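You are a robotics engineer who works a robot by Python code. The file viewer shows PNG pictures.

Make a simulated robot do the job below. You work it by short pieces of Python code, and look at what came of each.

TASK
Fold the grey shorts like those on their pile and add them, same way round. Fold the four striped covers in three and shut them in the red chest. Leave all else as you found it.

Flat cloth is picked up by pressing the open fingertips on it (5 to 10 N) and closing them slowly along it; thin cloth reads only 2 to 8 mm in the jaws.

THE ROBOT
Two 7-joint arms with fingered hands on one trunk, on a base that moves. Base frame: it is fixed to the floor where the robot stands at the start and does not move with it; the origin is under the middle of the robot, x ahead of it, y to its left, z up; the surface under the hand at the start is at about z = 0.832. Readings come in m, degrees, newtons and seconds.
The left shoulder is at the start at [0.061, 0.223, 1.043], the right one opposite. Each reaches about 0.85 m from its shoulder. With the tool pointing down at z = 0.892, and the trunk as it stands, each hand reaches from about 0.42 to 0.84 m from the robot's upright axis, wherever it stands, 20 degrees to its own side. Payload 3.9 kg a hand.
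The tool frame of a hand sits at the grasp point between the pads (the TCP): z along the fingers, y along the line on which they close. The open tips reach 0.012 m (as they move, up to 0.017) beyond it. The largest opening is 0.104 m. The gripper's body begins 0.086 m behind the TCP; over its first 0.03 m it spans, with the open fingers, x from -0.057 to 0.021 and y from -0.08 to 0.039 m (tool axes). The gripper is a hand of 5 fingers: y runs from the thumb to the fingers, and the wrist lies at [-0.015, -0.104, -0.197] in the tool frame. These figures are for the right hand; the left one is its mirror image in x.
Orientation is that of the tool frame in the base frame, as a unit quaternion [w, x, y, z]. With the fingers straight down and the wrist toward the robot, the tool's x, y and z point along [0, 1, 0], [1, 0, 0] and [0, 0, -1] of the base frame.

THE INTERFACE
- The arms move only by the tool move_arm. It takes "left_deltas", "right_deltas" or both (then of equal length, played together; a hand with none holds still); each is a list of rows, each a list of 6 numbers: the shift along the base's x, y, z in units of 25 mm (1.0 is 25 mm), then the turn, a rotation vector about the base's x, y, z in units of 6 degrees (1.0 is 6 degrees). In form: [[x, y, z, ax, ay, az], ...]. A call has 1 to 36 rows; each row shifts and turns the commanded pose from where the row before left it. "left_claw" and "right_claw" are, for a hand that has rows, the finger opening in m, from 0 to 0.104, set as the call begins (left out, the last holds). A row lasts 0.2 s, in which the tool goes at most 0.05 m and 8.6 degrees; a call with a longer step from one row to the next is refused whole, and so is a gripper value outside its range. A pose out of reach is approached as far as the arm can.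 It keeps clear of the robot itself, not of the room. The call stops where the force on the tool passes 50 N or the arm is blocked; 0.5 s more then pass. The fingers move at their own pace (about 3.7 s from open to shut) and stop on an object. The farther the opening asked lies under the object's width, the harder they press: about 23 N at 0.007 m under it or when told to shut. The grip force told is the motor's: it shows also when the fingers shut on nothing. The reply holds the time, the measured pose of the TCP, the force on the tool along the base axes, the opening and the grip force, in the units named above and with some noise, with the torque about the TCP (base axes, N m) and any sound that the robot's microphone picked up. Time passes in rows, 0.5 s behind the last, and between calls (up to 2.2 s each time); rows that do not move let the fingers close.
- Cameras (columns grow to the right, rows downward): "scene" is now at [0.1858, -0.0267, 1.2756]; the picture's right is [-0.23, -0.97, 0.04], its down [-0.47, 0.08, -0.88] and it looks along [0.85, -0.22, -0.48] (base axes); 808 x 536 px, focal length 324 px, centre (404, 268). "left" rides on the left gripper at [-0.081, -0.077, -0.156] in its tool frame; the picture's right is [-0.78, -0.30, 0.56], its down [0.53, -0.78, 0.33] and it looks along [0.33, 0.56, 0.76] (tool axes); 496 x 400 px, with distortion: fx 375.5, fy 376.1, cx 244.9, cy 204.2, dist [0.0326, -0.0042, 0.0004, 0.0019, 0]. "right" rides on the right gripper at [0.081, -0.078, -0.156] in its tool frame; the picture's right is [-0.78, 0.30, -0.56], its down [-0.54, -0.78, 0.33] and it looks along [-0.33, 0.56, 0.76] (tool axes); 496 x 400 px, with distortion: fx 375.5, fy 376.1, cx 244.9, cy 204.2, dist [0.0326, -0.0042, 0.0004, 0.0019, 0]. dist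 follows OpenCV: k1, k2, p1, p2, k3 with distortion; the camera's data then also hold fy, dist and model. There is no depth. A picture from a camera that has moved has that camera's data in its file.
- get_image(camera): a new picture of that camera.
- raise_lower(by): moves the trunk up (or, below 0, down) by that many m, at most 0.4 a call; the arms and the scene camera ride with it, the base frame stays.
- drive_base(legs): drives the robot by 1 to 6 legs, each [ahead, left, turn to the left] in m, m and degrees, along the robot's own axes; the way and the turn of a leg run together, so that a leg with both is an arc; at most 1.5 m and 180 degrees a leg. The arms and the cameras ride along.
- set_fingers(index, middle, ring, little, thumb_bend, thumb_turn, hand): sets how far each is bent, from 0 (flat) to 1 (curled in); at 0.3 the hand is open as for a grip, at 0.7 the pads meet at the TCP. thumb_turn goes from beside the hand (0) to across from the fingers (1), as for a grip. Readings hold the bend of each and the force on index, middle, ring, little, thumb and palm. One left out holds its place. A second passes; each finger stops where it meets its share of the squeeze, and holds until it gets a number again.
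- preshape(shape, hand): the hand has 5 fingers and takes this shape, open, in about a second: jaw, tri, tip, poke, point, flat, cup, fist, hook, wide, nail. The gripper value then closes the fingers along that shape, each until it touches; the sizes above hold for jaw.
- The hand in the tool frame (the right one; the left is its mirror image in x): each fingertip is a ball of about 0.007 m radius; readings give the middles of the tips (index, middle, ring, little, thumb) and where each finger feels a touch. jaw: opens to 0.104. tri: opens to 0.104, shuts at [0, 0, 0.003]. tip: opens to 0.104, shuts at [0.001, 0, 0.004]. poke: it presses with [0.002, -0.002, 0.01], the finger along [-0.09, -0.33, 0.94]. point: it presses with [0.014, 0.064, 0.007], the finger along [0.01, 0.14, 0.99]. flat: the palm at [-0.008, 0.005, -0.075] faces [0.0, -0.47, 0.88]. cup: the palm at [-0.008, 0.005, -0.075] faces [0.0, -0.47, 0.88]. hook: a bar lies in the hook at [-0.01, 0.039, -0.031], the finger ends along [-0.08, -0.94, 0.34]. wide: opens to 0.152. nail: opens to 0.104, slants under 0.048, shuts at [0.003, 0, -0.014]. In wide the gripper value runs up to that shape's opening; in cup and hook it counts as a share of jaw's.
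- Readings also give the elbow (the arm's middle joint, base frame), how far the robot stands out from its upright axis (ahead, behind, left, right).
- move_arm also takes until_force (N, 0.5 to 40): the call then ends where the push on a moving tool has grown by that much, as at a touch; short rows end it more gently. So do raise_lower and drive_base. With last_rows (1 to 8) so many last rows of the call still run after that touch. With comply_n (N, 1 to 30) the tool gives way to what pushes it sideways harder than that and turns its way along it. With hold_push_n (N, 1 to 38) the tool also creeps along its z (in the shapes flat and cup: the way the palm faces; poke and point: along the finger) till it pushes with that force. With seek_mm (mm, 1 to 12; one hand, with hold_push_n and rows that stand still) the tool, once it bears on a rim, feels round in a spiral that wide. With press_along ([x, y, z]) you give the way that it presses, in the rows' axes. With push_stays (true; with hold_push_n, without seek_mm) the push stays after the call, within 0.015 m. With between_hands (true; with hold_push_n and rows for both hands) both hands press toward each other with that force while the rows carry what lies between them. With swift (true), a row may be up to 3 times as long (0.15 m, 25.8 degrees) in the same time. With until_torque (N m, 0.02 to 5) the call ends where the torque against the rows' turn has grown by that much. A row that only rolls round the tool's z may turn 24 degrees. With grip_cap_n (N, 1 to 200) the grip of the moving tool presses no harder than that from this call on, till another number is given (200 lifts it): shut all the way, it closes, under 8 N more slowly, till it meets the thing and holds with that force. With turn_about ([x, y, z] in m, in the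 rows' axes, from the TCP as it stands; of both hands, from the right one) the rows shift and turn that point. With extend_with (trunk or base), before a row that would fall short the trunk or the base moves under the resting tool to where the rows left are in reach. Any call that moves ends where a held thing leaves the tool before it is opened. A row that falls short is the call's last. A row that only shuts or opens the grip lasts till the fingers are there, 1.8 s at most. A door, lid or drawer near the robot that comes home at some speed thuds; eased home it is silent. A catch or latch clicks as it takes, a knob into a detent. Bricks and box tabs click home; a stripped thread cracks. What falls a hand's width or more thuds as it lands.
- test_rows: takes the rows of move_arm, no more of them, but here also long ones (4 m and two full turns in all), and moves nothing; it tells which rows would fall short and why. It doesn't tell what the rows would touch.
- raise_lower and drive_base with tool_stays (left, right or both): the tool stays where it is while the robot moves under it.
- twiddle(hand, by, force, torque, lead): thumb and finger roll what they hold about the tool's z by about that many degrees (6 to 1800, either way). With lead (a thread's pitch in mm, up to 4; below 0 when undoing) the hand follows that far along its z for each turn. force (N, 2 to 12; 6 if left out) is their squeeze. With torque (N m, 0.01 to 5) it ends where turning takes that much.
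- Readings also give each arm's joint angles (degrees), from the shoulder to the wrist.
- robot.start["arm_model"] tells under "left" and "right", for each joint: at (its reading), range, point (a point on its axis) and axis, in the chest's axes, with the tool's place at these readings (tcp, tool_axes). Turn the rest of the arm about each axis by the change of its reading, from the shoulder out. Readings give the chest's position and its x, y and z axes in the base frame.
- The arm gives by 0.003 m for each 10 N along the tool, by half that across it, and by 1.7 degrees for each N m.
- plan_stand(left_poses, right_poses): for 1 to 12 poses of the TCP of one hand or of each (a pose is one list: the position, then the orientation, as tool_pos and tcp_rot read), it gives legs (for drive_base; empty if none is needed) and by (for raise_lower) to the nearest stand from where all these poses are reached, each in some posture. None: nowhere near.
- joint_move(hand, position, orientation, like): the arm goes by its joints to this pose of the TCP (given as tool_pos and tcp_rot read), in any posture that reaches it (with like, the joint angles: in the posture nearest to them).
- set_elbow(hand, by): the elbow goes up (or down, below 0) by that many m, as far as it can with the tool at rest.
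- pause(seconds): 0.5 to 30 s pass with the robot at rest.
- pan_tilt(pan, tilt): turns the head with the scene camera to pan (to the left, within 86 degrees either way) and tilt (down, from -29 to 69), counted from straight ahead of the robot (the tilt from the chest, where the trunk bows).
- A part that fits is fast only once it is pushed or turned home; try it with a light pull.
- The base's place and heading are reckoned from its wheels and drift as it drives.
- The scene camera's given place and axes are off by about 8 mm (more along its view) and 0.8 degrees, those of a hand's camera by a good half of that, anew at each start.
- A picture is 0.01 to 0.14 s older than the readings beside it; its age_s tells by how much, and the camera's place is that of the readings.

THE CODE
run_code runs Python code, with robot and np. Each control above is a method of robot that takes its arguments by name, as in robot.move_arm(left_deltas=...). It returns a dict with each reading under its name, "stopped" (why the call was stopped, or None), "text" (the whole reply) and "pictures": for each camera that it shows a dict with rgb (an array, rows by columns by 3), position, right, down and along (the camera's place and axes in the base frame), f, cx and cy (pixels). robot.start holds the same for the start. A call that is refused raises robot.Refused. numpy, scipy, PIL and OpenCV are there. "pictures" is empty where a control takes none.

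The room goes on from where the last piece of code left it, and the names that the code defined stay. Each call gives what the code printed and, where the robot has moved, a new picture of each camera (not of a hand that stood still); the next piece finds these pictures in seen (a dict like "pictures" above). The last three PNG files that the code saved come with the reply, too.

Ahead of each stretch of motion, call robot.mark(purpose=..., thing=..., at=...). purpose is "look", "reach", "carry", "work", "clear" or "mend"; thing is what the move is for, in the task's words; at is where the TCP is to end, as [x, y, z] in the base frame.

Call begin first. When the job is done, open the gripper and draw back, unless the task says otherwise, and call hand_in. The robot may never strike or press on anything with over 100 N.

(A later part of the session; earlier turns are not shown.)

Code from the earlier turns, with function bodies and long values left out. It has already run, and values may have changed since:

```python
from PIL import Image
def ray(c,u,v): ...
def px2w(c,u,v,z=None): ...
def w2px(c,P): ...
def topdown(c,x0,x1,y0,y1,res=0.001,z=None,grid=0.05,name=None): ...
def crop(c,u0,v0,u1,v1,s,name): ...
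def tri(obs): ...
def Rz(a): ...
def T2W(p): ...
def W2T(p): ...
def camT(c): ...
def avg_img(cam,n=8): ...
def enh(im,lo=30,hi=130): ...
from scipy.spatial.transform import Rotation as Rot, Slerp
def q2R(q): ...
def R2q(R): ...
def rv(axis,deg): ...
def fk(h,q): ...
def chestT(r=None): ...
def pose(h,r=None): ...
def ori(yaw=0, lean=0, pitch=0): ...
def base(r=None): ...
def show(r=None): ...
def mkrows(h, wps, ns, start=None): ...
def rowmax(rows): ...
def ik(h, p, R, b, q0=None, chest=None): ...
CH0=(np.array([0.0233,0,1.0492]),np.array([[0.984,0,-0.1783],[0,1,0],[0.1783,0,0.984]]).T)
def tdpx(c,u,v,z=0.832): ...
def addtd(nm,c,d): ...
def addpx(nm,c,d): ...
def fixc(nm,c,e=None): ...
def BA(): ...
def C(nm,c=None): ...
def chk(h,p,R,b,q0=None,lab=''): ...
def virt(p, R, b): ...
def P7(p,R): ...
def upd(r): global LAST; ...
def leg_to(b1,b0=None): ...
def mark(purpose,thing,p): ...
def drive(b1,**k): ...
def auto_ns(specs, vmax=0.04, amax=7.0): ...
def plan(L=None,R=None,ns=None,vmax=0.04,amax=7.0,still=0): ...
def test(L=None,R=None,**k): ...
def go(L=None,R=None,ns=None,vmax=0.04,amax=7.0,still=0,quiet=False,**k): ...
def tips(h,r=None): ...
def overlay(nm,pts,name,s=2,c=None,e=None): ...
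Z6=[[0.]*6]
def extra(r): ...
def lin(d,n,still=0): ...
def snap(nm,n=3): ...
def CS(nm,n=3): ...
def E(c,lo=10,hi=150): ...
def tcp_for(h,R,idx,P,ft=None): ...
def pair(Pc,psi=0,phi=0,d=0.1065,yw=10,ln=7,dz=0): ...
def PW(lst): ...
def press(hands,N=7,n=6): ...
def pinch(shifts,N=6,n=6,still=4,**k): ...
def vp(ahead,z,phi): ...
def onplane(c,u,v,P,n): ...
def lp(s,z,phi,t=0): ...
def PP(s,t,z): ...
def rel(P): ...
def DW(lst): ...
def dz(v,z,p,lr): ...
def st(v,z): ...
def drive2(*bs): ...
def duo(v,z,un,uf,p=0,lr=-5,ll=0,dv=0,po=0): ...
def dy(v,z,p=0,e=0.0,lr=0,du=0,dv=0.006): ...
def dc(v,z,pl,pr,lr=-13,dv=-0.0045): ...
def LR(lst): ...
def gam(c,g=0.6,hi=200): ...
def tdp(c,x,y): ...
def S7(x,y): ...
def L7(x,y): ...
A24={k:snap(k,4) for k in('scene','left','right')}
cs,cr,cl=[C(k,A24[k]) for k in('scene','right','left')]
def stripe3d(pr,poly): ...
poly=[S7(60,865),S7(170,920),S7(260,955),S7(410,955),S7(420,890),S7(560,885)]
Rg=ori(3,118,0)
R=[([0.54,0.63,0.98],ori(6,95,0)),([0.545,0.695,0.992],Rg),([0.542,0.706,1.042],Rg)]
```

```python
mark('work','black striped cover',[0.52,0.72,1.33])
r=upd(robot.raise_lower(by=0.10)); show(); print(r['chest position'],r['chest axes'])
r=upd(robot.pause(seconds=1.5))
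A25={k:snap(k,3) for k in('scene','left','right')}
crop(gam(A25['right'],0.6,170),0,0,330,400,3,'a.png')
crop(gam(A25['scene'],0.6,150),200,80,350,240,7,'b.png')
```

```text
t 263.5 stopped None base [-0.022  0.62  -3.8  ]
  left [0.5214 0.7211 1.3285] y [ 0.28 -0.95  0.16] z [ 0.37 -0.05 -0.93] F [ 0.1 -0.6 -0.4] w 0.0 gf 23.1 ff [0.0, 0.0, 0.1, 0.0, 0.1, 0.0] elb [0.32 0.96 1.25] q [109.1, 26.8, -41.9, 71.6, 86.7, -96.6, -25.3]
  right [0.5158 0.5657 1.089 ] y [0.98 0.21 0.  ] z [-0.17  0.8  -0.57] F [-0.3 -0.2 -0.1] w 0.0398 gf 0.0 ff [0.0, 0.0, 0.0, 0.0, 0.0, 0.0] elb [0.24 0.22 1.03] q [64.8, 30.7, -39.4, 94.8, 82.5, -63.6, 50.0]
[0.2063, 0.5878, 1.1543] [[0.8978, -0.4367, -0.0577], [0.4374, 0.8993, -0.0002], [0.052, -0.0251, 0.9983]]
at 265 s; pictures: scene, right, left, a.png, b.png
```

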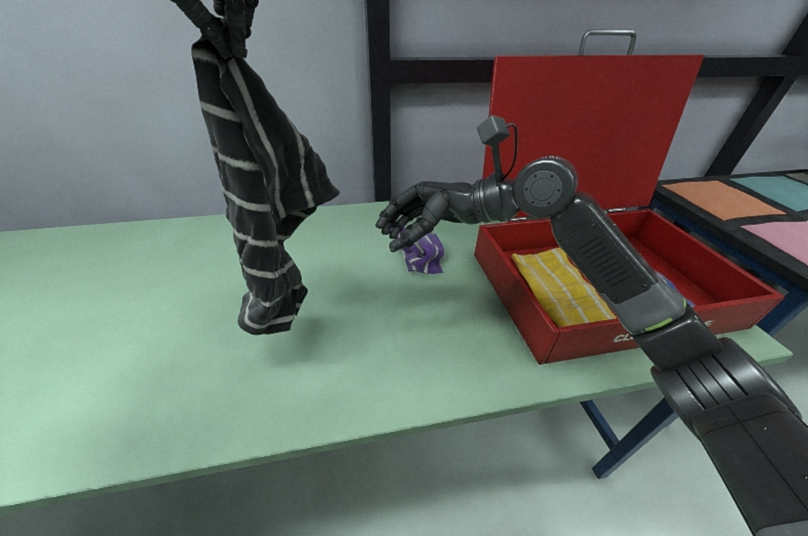

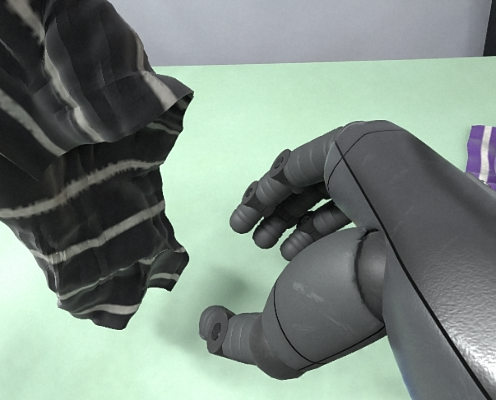

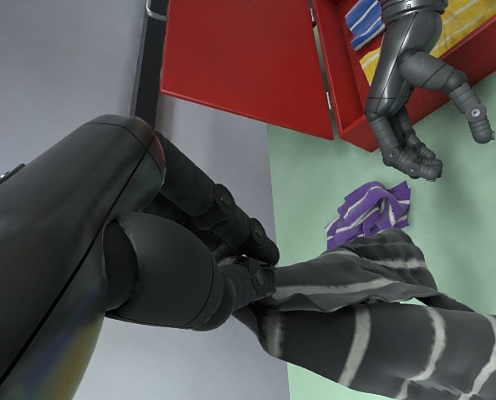

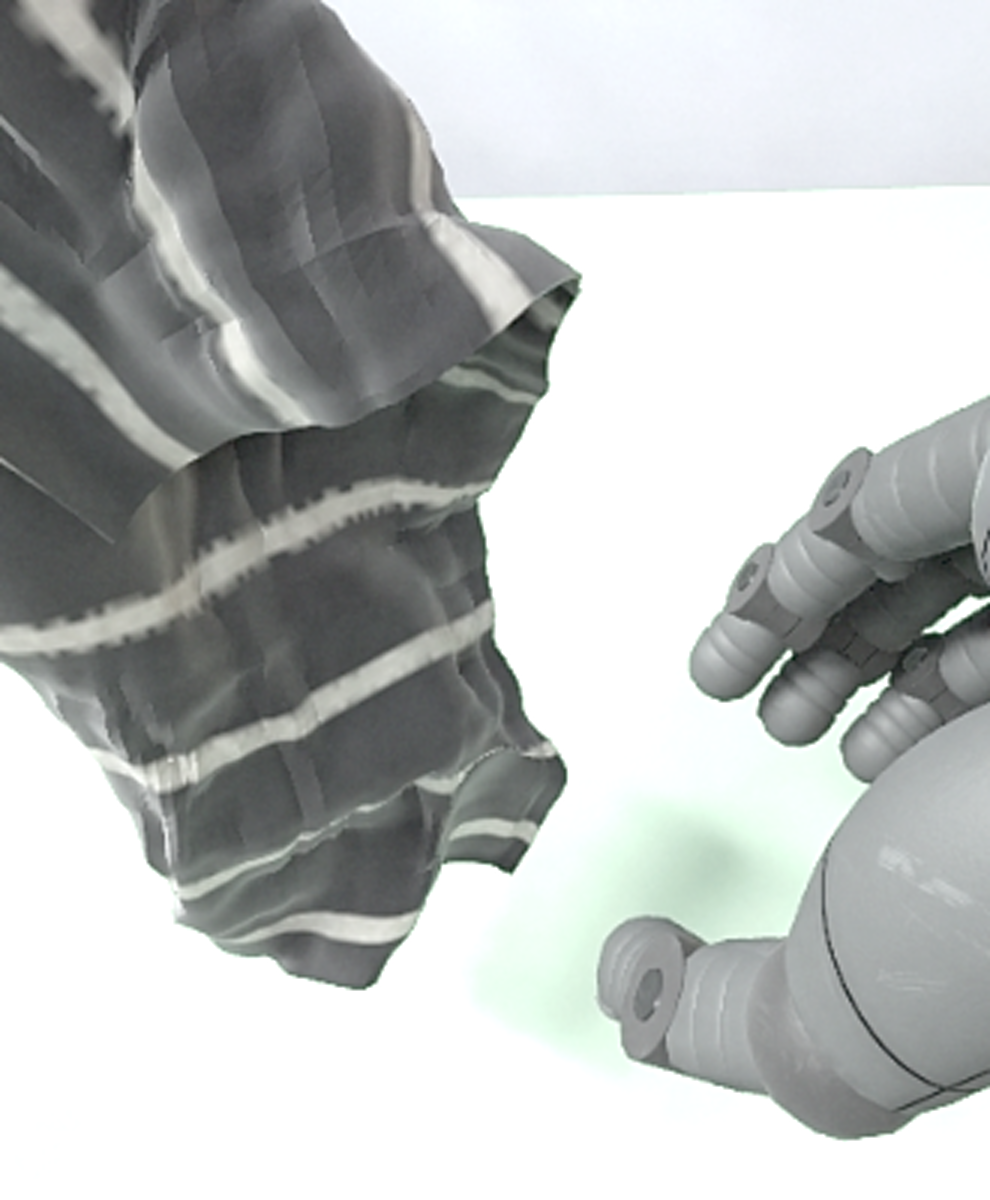

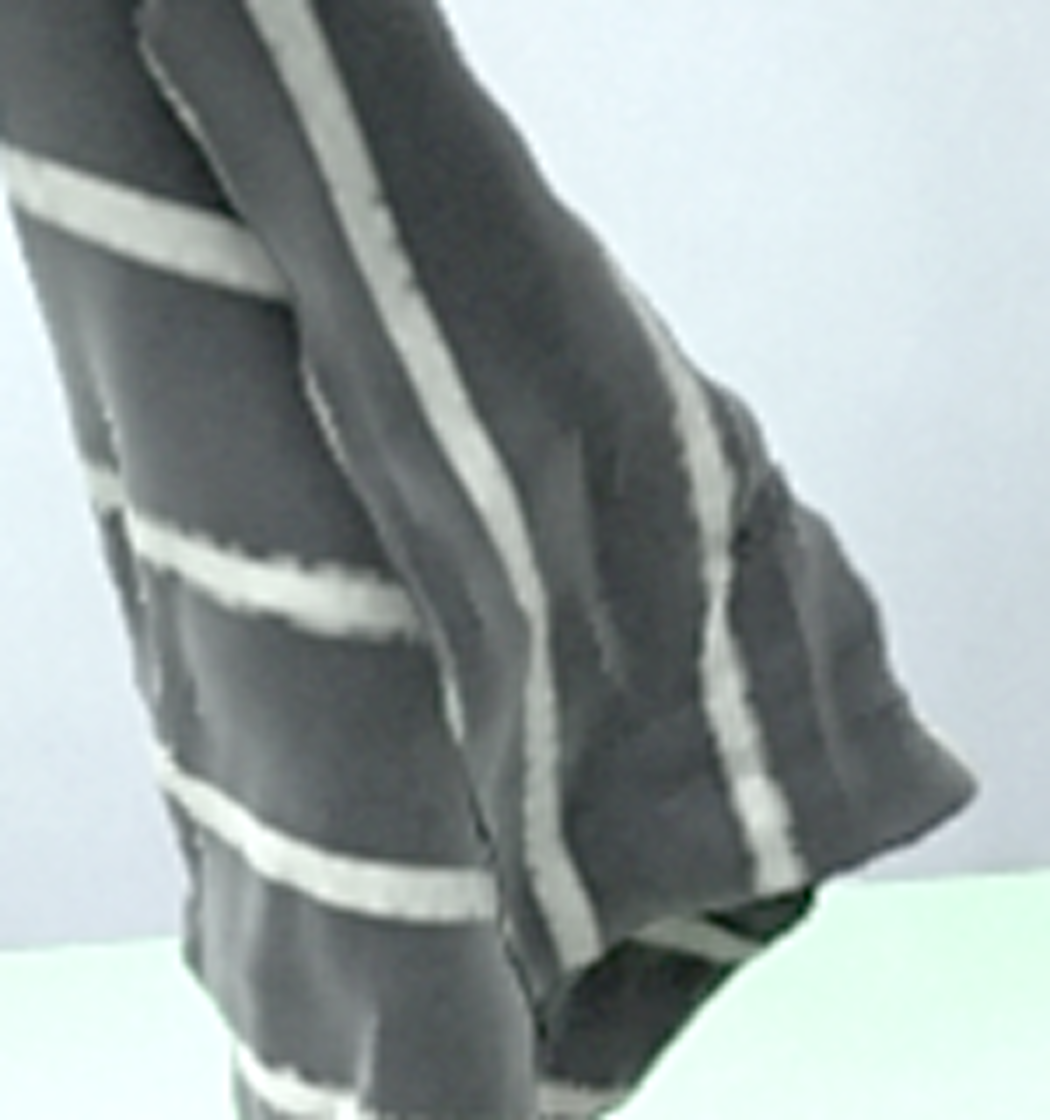

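```python
R=[([0.54,0.63,1.08],ori(6,95,0)),([0.545,0.697,1.094],Rg)]
test(R=R+[([0.543,0.707,1.142],Rg)],ns=[6,5,5])
mark('reach','black striped cover',[0.543,0.707,1.142])
go(R=R,ns=[6,5],right_claw=0.036)
A26={k:snap(k,3) for k in('scene','right')}
crop(gam(A26['right'],0.6,170),0,0,400,400,2,'a.png')
crop(gam(A26['scene'],0.6,150),220,140,400,290,6,'b.png')
print(np.round(tips('right'),3))
```

```text
TEST every row is in reach
right fingertips at the last pose, as now bent (base frame): [[0.793, 0.443, 1.149], [0.796, 0.45, 1.134], [0.797, 0.454, 1.117], [0.799, 0.45, 1.098], [0.742, 0.463, 1.143]]
t 268.4 stopped None base [-0.022  0.62  -3.8  ]
  left [0.5202 0.7223 1.3296] y [ 0.28 -0.95  0.16] z [ 0.37 -0.05 -0.93] F [-0.  -0.4 -0.5] w 0.0 gf 22.8 ff [0.0, 0.1, 0.0, 0.0, 0.1, 0.0] elb [0.31 0.96 1.25] q [109.2, 26.8, -42.0, 71.6, 86.7, -96.6, -25.3]
  right [0.5446 0.6961 1.094 ] y [ 1.    0.05 -0.  ] z [-0.04  0.88  0.47] F [-0.9 -0.6  0.5] w 0.0372 gf 0.1 ff [0.1, 0.0, 0.1, 0.1, 0.0, 0.0] elb [0.19 0.4  0.89] q [36.2, -1.8, -27.1, 83.0, 106.8, -24.5, 25.4]
  >> ["right joints allow a turn about the tool's z of: [130.0, -10.0]"]
[[0.57  0.698 1.102]
 [0.57  0.706 1.087]
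 [0.569 0.71  1.069]
 [0.572 0.707 1.05 ]
 [0.519 0.698 1.095]]
at 269 s; pictures: scene, right, a.png, b.png
```

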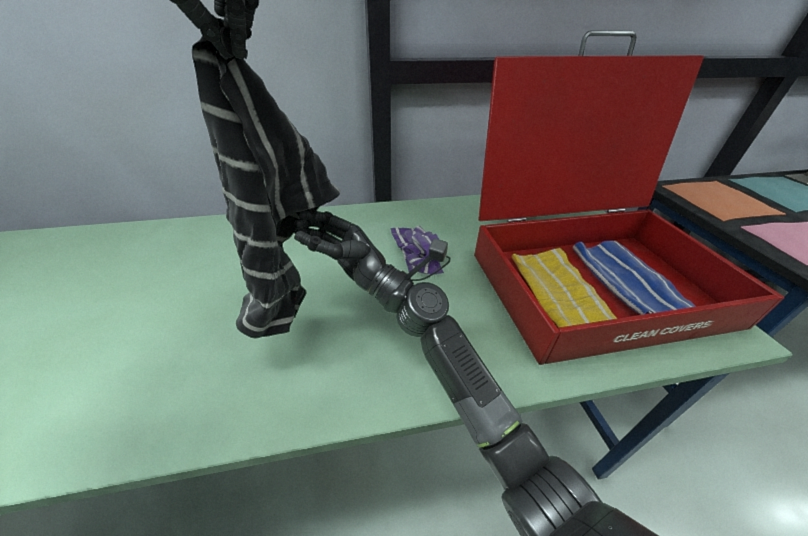

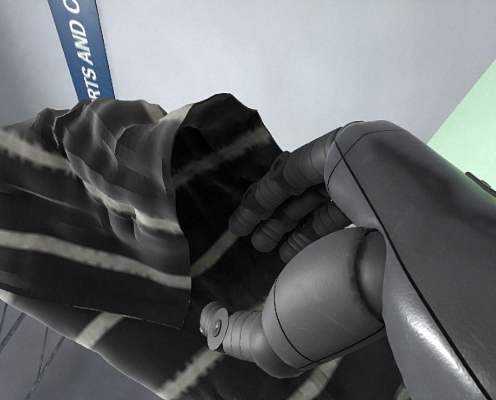

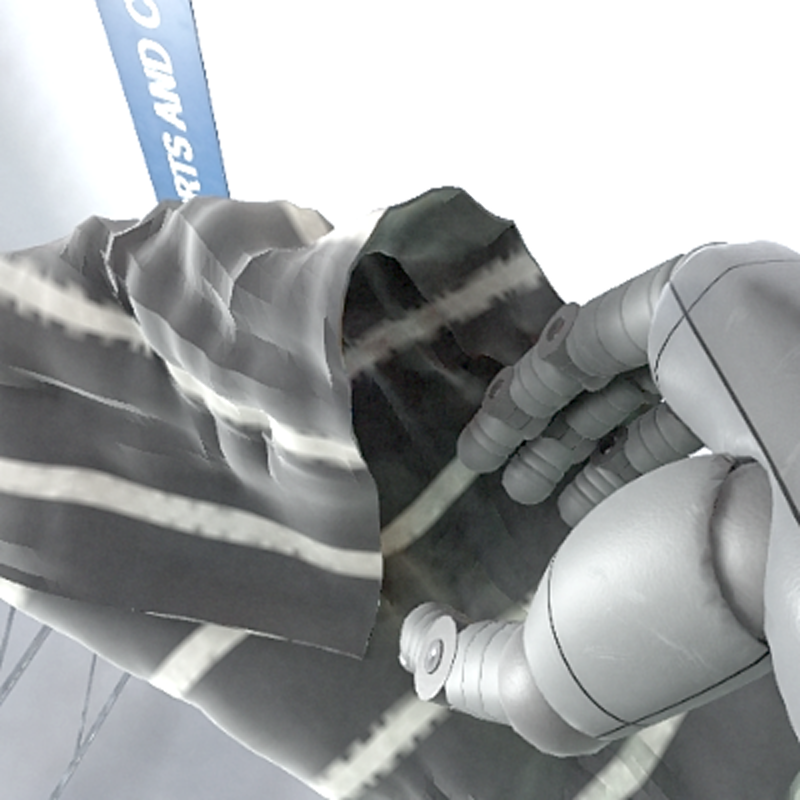

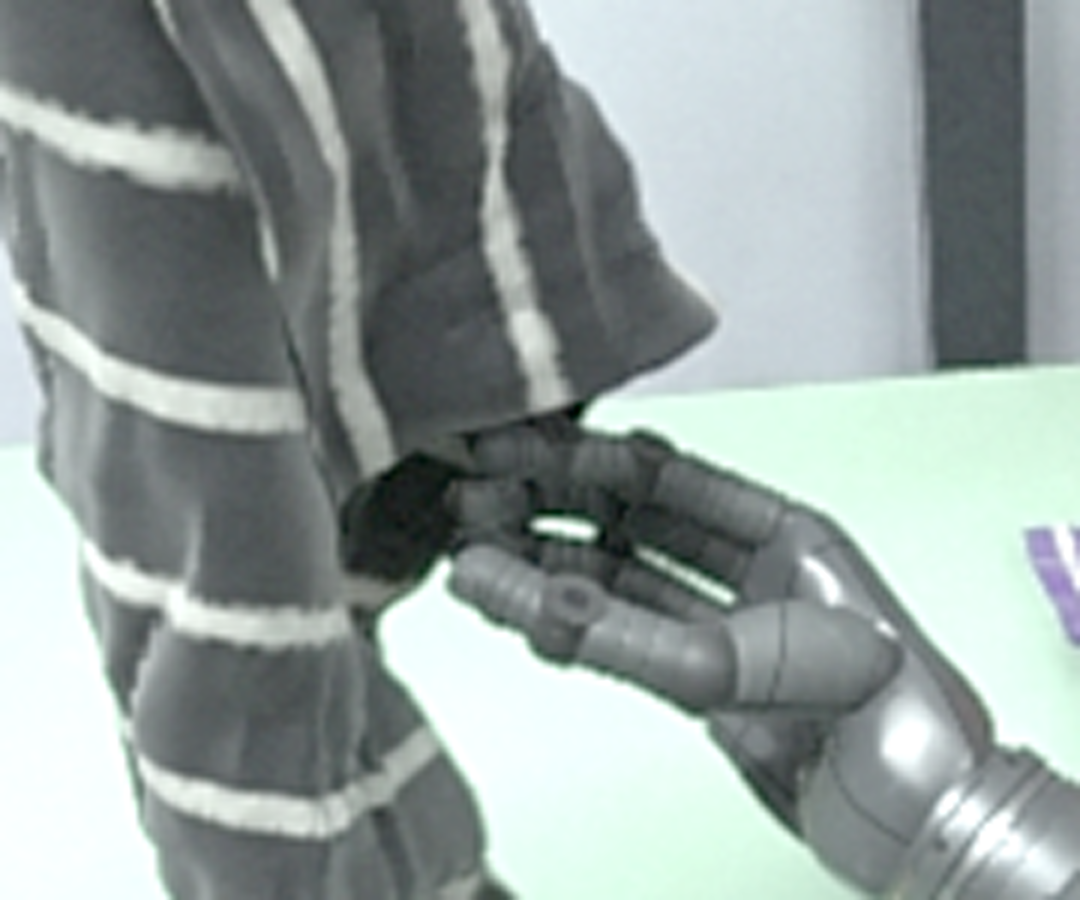

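```python
cs,cr=[C(k,A26[k]) for k in('scene','right')]
Q={}
for n,(a,b) in dict(c1=((345,535),(182,329)),s1=((378,470),(191,282)),s2=((552,405),(182,227))).items():
    P,e=tri([(cs,220+a[0]/6,140+a[1]/6),(cr,*b)]); print(n,np.round(P,3),e); Q[n]=P
tgt=0.7*Q['s1']+0.3*Q['s2']+[-0.002,0,0.021]; print(tgt)
assert np.linalg.norm(tgt-[0.543,0.707,1.142])<0.015
go(R=[(tgt,Rg)],ns=[6],quiet=True)
crop(gam(snap('right',2),0.6,170),0,0,400,400,2,'a.png')
mark('work','black striped cover',tgt)
r=upd(robot.move_arm(right_deltas=Z6*7,right_claw=0)); show()
```

```text
c1 [0.515 0.73  1.112] [array([-0. ,  0.6]), array([-0.8, -1.3])]
s1 [0.539 0.725 1.116] [array([-0. ,  0.1]), array([-0.2, -0.3])]
s2 [0.55  0.682 1.126] [array([-0.1,  0.3]), array([-0.6, -0.9])]
[0.54022653 0.71215031 1.14021063]
  >> ["right joints allow a turn about the tool's z of: [0.0, 0.0]"]
t 274.0 stopped None base [-0.022  0.62  -3.8  ]
  left [0.5203 0.7223 1.3296] y [ 0.28 -0.95  0.16] z [ 0.37 -0.05 -0.93] F [ 0.1 -0.6 -0.9] w 0.0 gf 22.9 ff [0.0, 0.0, 0.0, 0.1, 0.0, 0.0] elb [0.31 0.96 1.25] q [109.3, 26.8, -42.0, 71.5, 86.7, -96.6, -25.3]
  right [0.5403 0.7121 1.1401] y [ 1.    0.05 -0.  ] z [-0.04  0.88  0.47] F [-1.1 -0.4  0.6] w 0.0 gf 23.4 ff [0.0, 0.0, 0.0, 0.0, 0.0, 0.1] elb [0.22 0.38 0.91] q [43.2, 2.2, -35.6, 86.8, 99.0, -15.1, 41.9]
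at 274 s; pictures: scene, right, a.png
```

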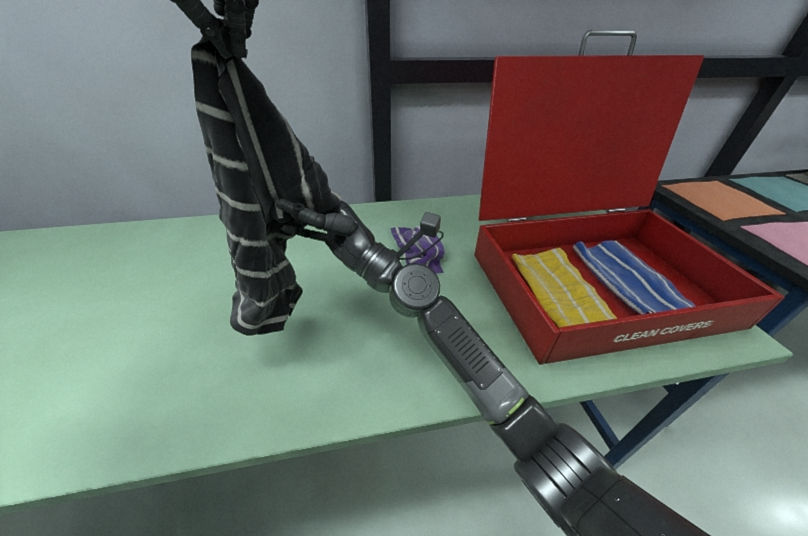

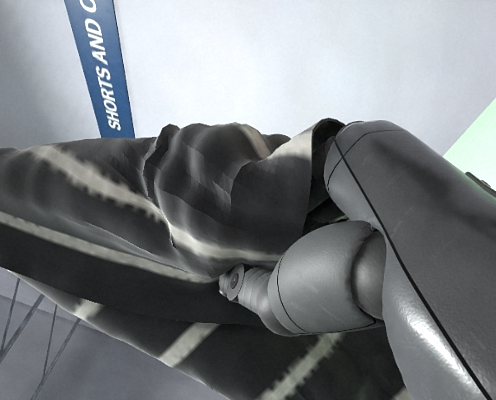

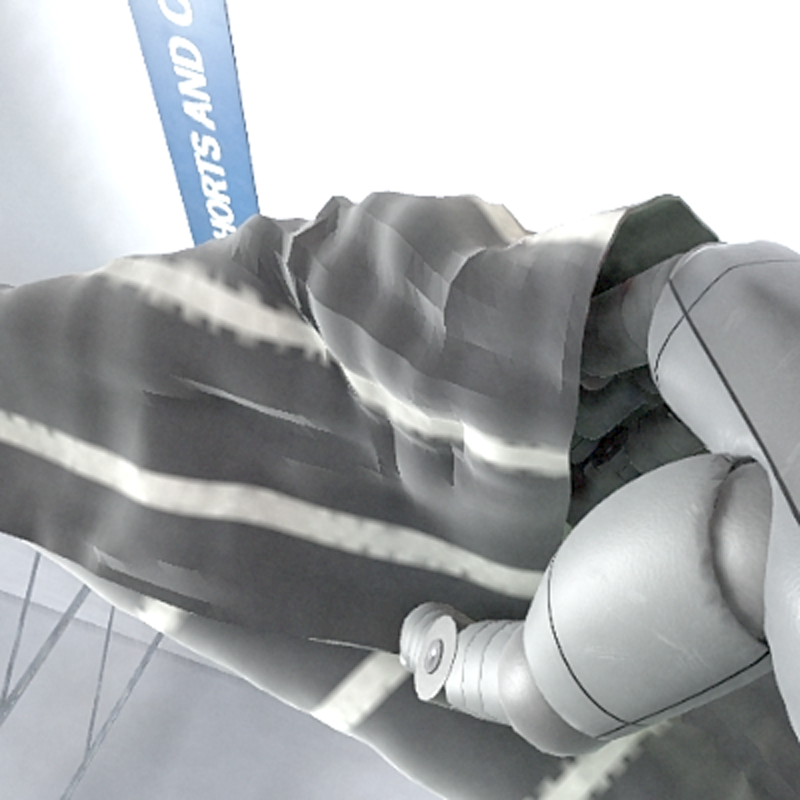

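```python
def setCH():
    global CH0
    b=base(); cp,cR=chestT(); Rb=Rz(np.radians(b[2])); CH0=(Rb.T@(cp-[b[0],b[1],0]),Rb.T@cR)
setCH(); print(CH0[0])
Rend=ori(90,-30); sl=Slerp([0,1],Rot.from_matrix([pose('right')[1],Rend]))
R=[([0.475,0.665,1.155],sl(0.3).as_matrix()),([0.435,0.61,1.21],sl(0.65).as_matrix()),([0.43,0.58,1.28],Rend)]
L=[([0.55,0.705,1.32],ori(-78,26,7)),([0.595,0.66,1.295],ori(-86,33,3)),([0.617,0.62,1.28],ori(-90,37,0))]
for a,b in zip(L,R): print(np.linalg.norm(np.array(a[0])-b[0]), np.round(b[1][:,2],2), np.round(b[1][:,1],2))
print(np.degrees(Rot.from_matrix(Rend@pose('right')[1].T).magnitude()))
test(L=L,R=R)
q=None
for p,Rr in R: q=chk('right',p,Rr,base(),q)
q=None
for p,Rr in L: q=chk('left',p,Rr,base(),q)
```

```text
[-0.00796679  0.00292408  1.1543    ]
0.1856071119327059 [-0.29  0.94 -0.17] [0.83 0.34 0.45]
0.18794946129212498 [-0.07  0.55 -0.83] [0.36 0.79 0.5 ]
0.19123022773609827 [ 0.5  -0.   -0.87] [0. 1. 0.]
157.03184656461323
TEST every row is in reach
left fingertips at the last pose, as now bent (base frame): [[0.799, 0.34, 1.273], [0.814, 0.338, 1.284], [0.824, 0.333, 1.296], [0.827, 0.33, 1.315], [0.808, 0.348, 1.278]]
right fingertips at the last pose, as now bent (base frame): [[0.613, 0.381, 1.273], [0.628, 0.375, 1.281], [0.638, 0.367, 1.294], [0.645, 0.367, 1.312], [0.617, 0.371, 1.278]]
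 right [ 53.  16. -32.  93. 103. -44.  18.] err 0.000 0.0 elb [0.24 0.3  0.96] wr [0.45 0.44 1.13] ext 0.462
 right [ 81.  25. -38.  93. 103. -71.  -3.] err 0.000 0.0 elb [0.28 0.25 1.1 ] wr [0.42 0.41 1.32] ext 0.462
 right [112.  25. -56.  91.  99. -85. -29.] err 0.000 0.0 elb [0.27 0.26 1.26] wr [0.34 0.48 1.46] ext 0.471
 left [113.  26. -54.  66.  93. -88. -38.] err 0.000 0.0 elb [0.31 0.96 1.27] wr [0.46 0.82 1.49] ext 0.551
 left [113.  20. -61.  58.  93. -81. -50.] err 0.000 0.0 elb [0.32 0.92 1.27] wr [0.5  0.77 1.46] ext 0.570
 left [113.  14. -64.  53.  92. -76. -55.] err 0.000 0.0 elb [0.33 0.89 1.27] wr [0.51 0.72 1.45] ext 0.581
at 274 s; pictures: scene
```

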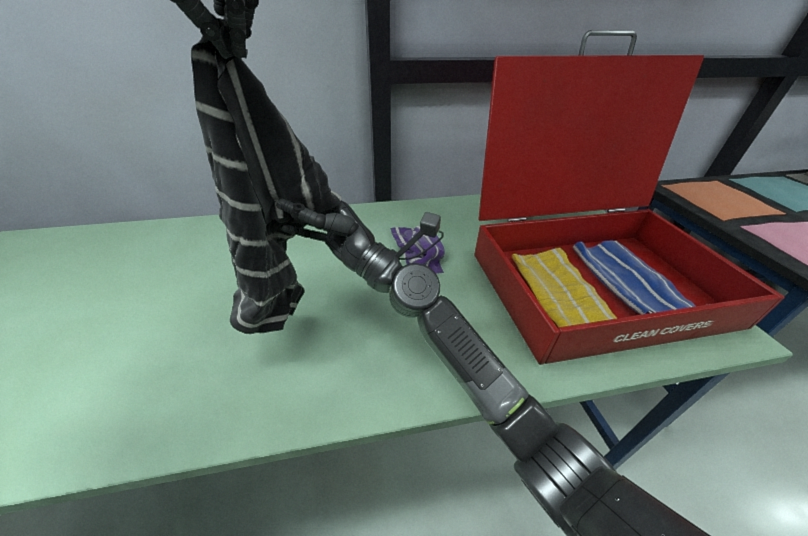

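```python
R=[([0.48,0.668,1.165],sl(0.3).as_matrix()),([0.447,0.615,1.218],sl(0.65).as_matrix())]
L=[([0.55,0.705,1.32],ori(-78,26,7)),([0.595,0.66,1.295],ori(-86,33,3))]
mark('work','black striped cover',R[-1][0])
go(L=L,R=R,ns=[7,8],still=1)
```

```text
t 278.1 stopped None base [-0.022  0.62  -3.8  ]
  left [0.5901 0.6555 1.2933] y [ 0.04 -1.    0.04] z [ 0.54 -0.02 -0.84] F [-14.7  -3.8  -5.1] w 0.0 gf 23.3 ff [0.0, 0.0, 0.0, 0.1, 0.0, 0.0] elb [0.33 0.9  1.24] q [107.4, 16.5, -46.1, 59.6, 81.6, -88.4, -49.8]
  right [0.4521 0.6121 1.2202] y [0.37 0.79 0.49] z [-0.06  0.55 -0.83] F [14.8  2.9  4.4] w 0.0 gf 22.9 ff [0.0, 0.0, 0.0, 0.0, 0.0, 0.0] elb [0.29 0.27 1.11] q [82.6, 21.3, -36.9, 88.7, 100.5, -74.0, -3.3]
  >> ["left joints allow a turn about the tool's z of: [30.0, -180.0]", "right joints allow a turn about the tool's z of: [180.0, -80.0]"]
at 278 s; pictures: scene, right, left
```

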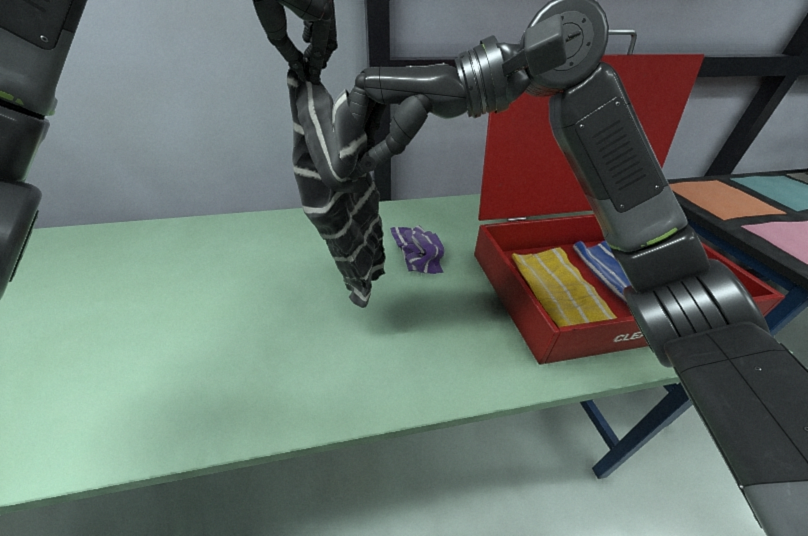

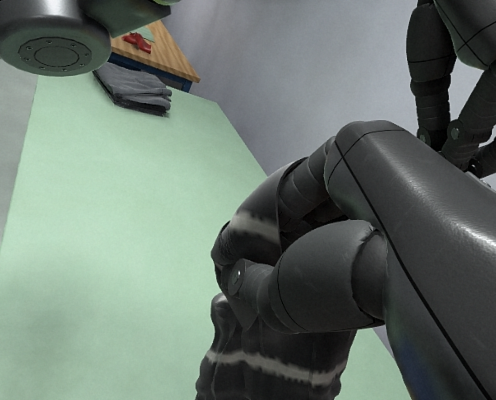

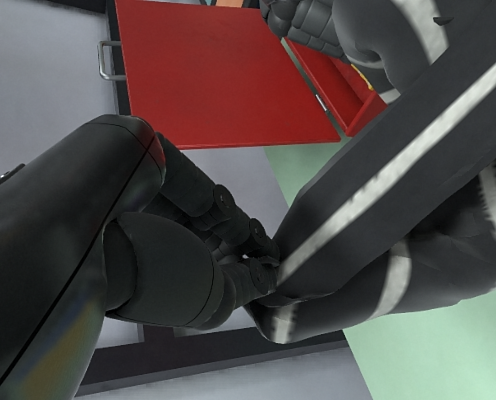

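```python
R=[([0.472,0.612,1.226],ori(45,35,12)),([0.465,0.585,1.245],ori(5,30,8)),([0.462,0.545,1.275],ori(-22,22,12))]
L=[([0.59,0.658,1.293],ori(-84,31,4)),([0.595,0.655,1.29],ori(-72,26,12)),([0.598,0.65,1.285],ori(-60,20,20))]
for a,b in zip(L,R): print(np.linalg.norm(np.array(a[0])-b[0]))
test(L=L,R=R)
mark('mend','black striped cover',R[-1][0])
go(L=L,R=R,still=2)
```

```text
0.14327944723511463
0.15435349040433127
0.17210752453045156
TEST every row is in reach
left fingertips at the last pose, as now bent (base frame): [[0.798, 0.374, 1.282], [0.814, 0.378, 1.286], [0.829, 0.382, 1.296], [0.837, 0.386, 1.313], [0.803, 0.384, 1.281]]
right fingertips at the last pose, as now bent (base frame): [[0.638, 0.337, 1.272], [0.626, 0.327, 1.265], [0.61, 0.319, 1.262], [0.598, 0.305, 1.268], [0.627, 0.339, 1.27]]
t 284.5 stopped None base [-0.022  0.62  -3.8  ]
  left [0.6015 0.6514 1.2867] y [ 0.37 -0.87  0.33] z [ 0.46 -0.14 -0.88] F [-4.5 -3.8 -0.1] w 0.0 gf 22.5 ff [0.0, 0.1, 0.0, 0.1, 0.1, 0.0] elb [0.34 0.92 1.21] q [101.1, 20.3, -43.8, 69.4, 74.2, -78.6, -21.2]
  right [0.4577 0.5472 1.2731] y [ 0.88 -0.43  0.2 ] z [ 0.33  0.27 -0.9 ] F [ 4.8  3.4 -0.2] w 0.0 gf 23.7 ff [0.0, 0.0, 0.1, 0.0, 0.0, 0.0] elb [0.26 0.26 1.29] q [118.1, 24.7, -66.9, 102.7, 67.0, -104.2, 97.9]
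  >> ['left_mean force: [-5.54, -1.8, -0.2]', 'right_mean force: [5.27, 1.2, -0.35]', "left joints allow a turn about the tool's z of: [40.0, -150.0]", "right joints allow a turn about the tool's z of: [120.0, -180.0]"]
at 285 s; pictures: scene, right, left
```

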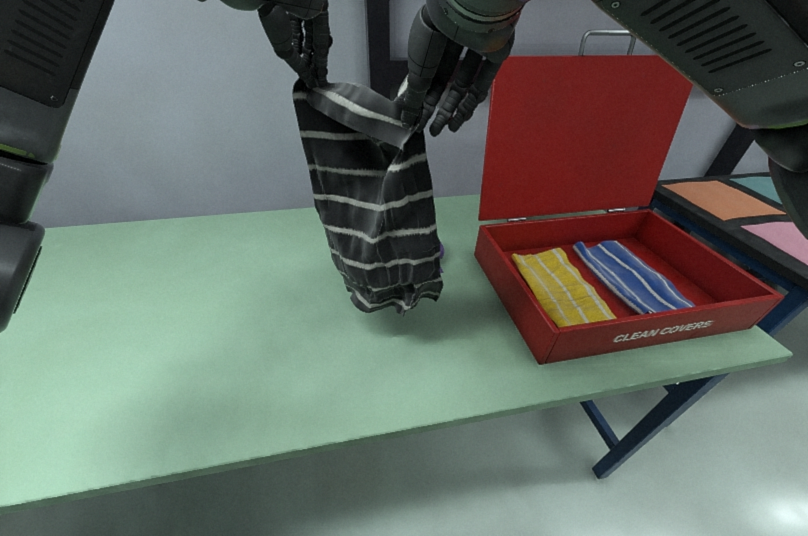

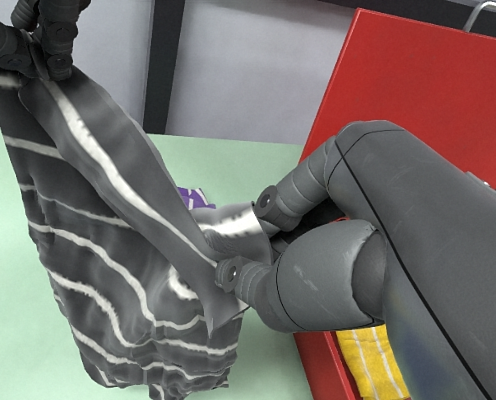

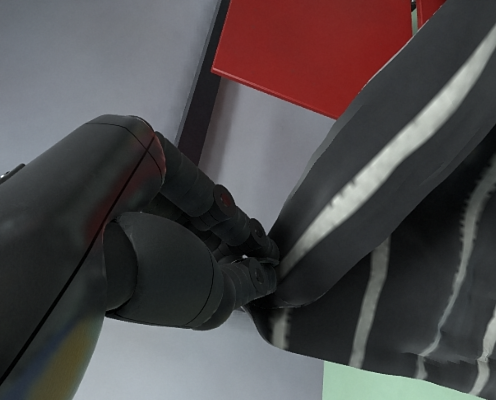

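```python
A27={k:snap(k,4) for k in('scene','right','left')}
crop(gam(A27['scene'],0.6,150),270,50,470,330,4,'a.png')
crop(gam(A27['right'],0.8,220),0,0,330,400,3,'b.png')
cs,cr=[C(k,A27[k]) for k in('scene','right')]
print('bottom',tri([(cs,401,315),(cr,158,399)]), tri([(cs,361,312),(cr,100,385)]), tri([(cs,439,300),(cr,228,388)]))
```

```text
bottom (array([0.49023741, 0.55101748, 0.93542843]), [array([ 1. , -0.2]), array([-1.7,  0.2])]) (array([0.51636771, 0.61888649, 0.92496892]), [array([ 2.5, -0.3]), array([-4.1,  0.6])]) (array([0.48142806, 0.48186712, 0.97539462]), [array([ 4.1, -1.2]), array([-6.3,  1.2])])
at 286 s; pictures: a.png, b.png
```

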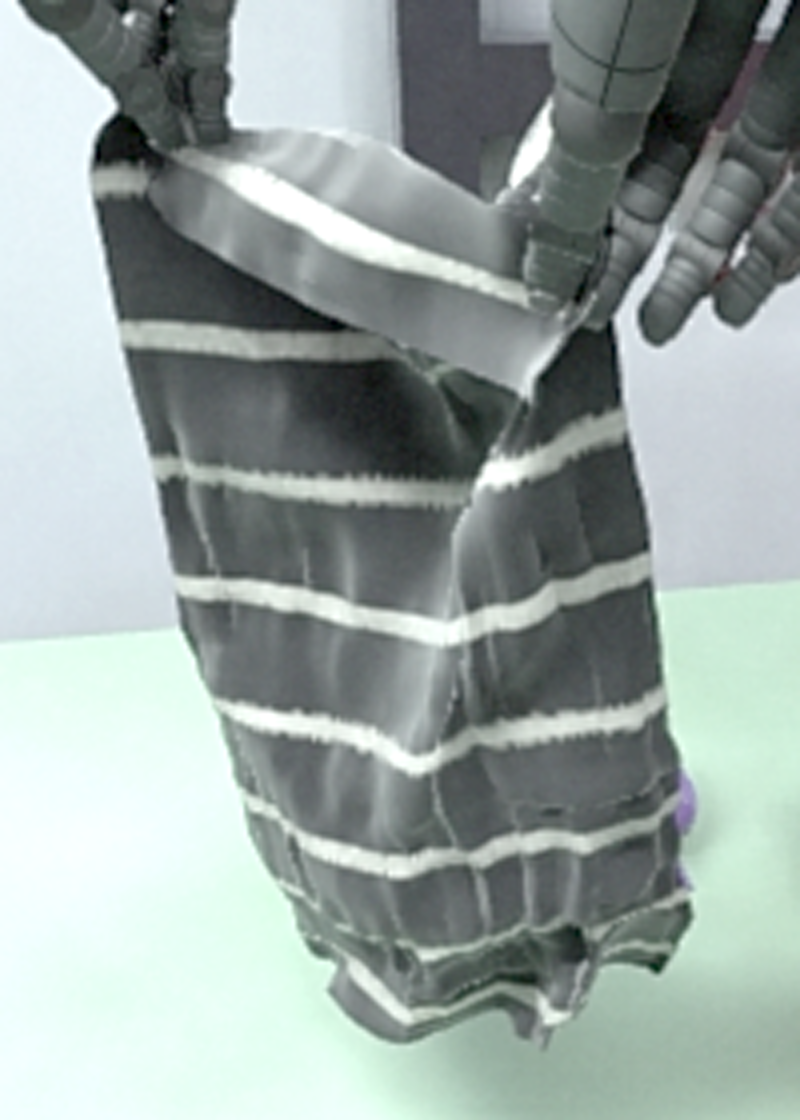

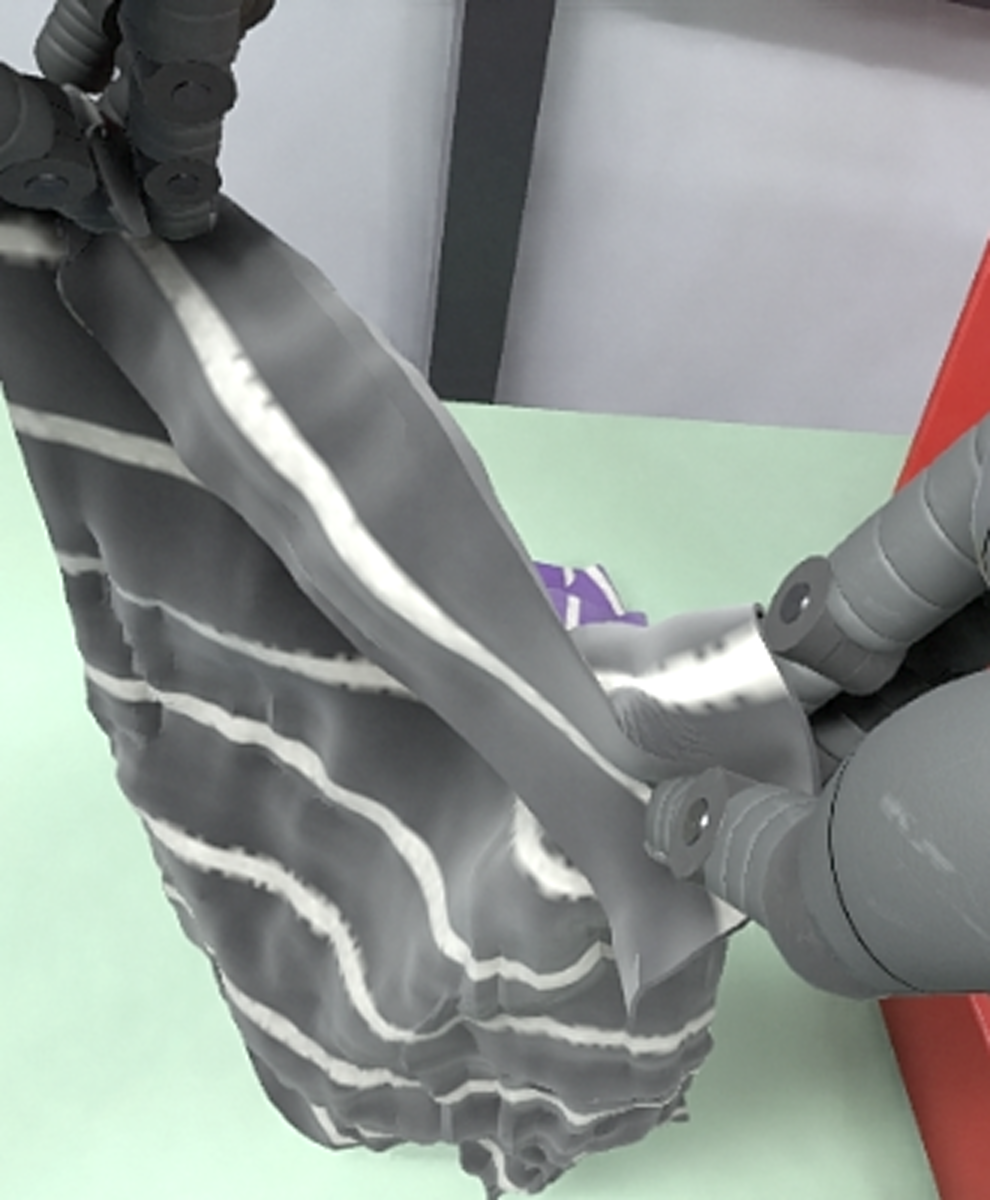

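```python
show()
```

```text
t 284.5 stopped None base [-0.022  0.62  -3.8  ]
  left [0.6015 0.6514 1.2867] y [ 0.37 -0.87  0.33] z [ 0.46 -0.14 -0.88] F [-4.5 -3.8 -0.1] w 0.0 gf 22.5 ff [0.0, 0.1, 0.0, 0.1, 0.1, 0.0] elb [0.34 0.92 1.21] q [101.1, 20.3, -43.8, 69.4, 74.2, -78.6, -21.2]
  right [0.4577 0.5472 1.2731] y [ 0.88 -0.43  0.2 ] z [ 0.33  0.27 -0.9 ] F [ 4.8  3.4 -0.2] w 0.0 gf 23.7 ff [0.0, 0.0, 0.1, 0.0, 0.0, 0.0] elb [0.26 0.26 1.29] q [118.1, 24.7, -66.9, 102.7, 67.0, -104.2, 97.9]
at 286 s; pictures: none, as the robot has not moved
```

```python
cs=CS('scene',4); cl=CS('left',3); cr=CS('right',3)
crop(cs,0,0,808,536,2,'s.png')
Image.fromarray(np.hstack([gam(cl)['rgb'],gam(cr)['rgb']])).resize((1984,800),Image.BICUBIC).save('h.png')
topdown(cs,0.25,1.15,-0.3,1.4,res=0.0015,name='td.png')
print(tips('left'),tips('right'))
```

```text
[[0.59865442 0.64476937 1.28194247]
 [0.61118972 0.65594792 1.28697698]
 [0.62499478 0.66442709 1.29593208]
 [0.63073125 0.67145959 1.31297018]
 [0.59948841 0.65758113 1.28199982]] [[0.46732932 0.55107609 1.27270321]
 [0.45654022 0.53874835 1.26548225]
 [0.4474484  0.5231498  1.26178848]
 [0.44099707 0.50580079 1.26784835]
 [0.45632586 0.55027295 1.2713846 ]]
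at 286 s; pictures: s.png, h.png, td.png
```

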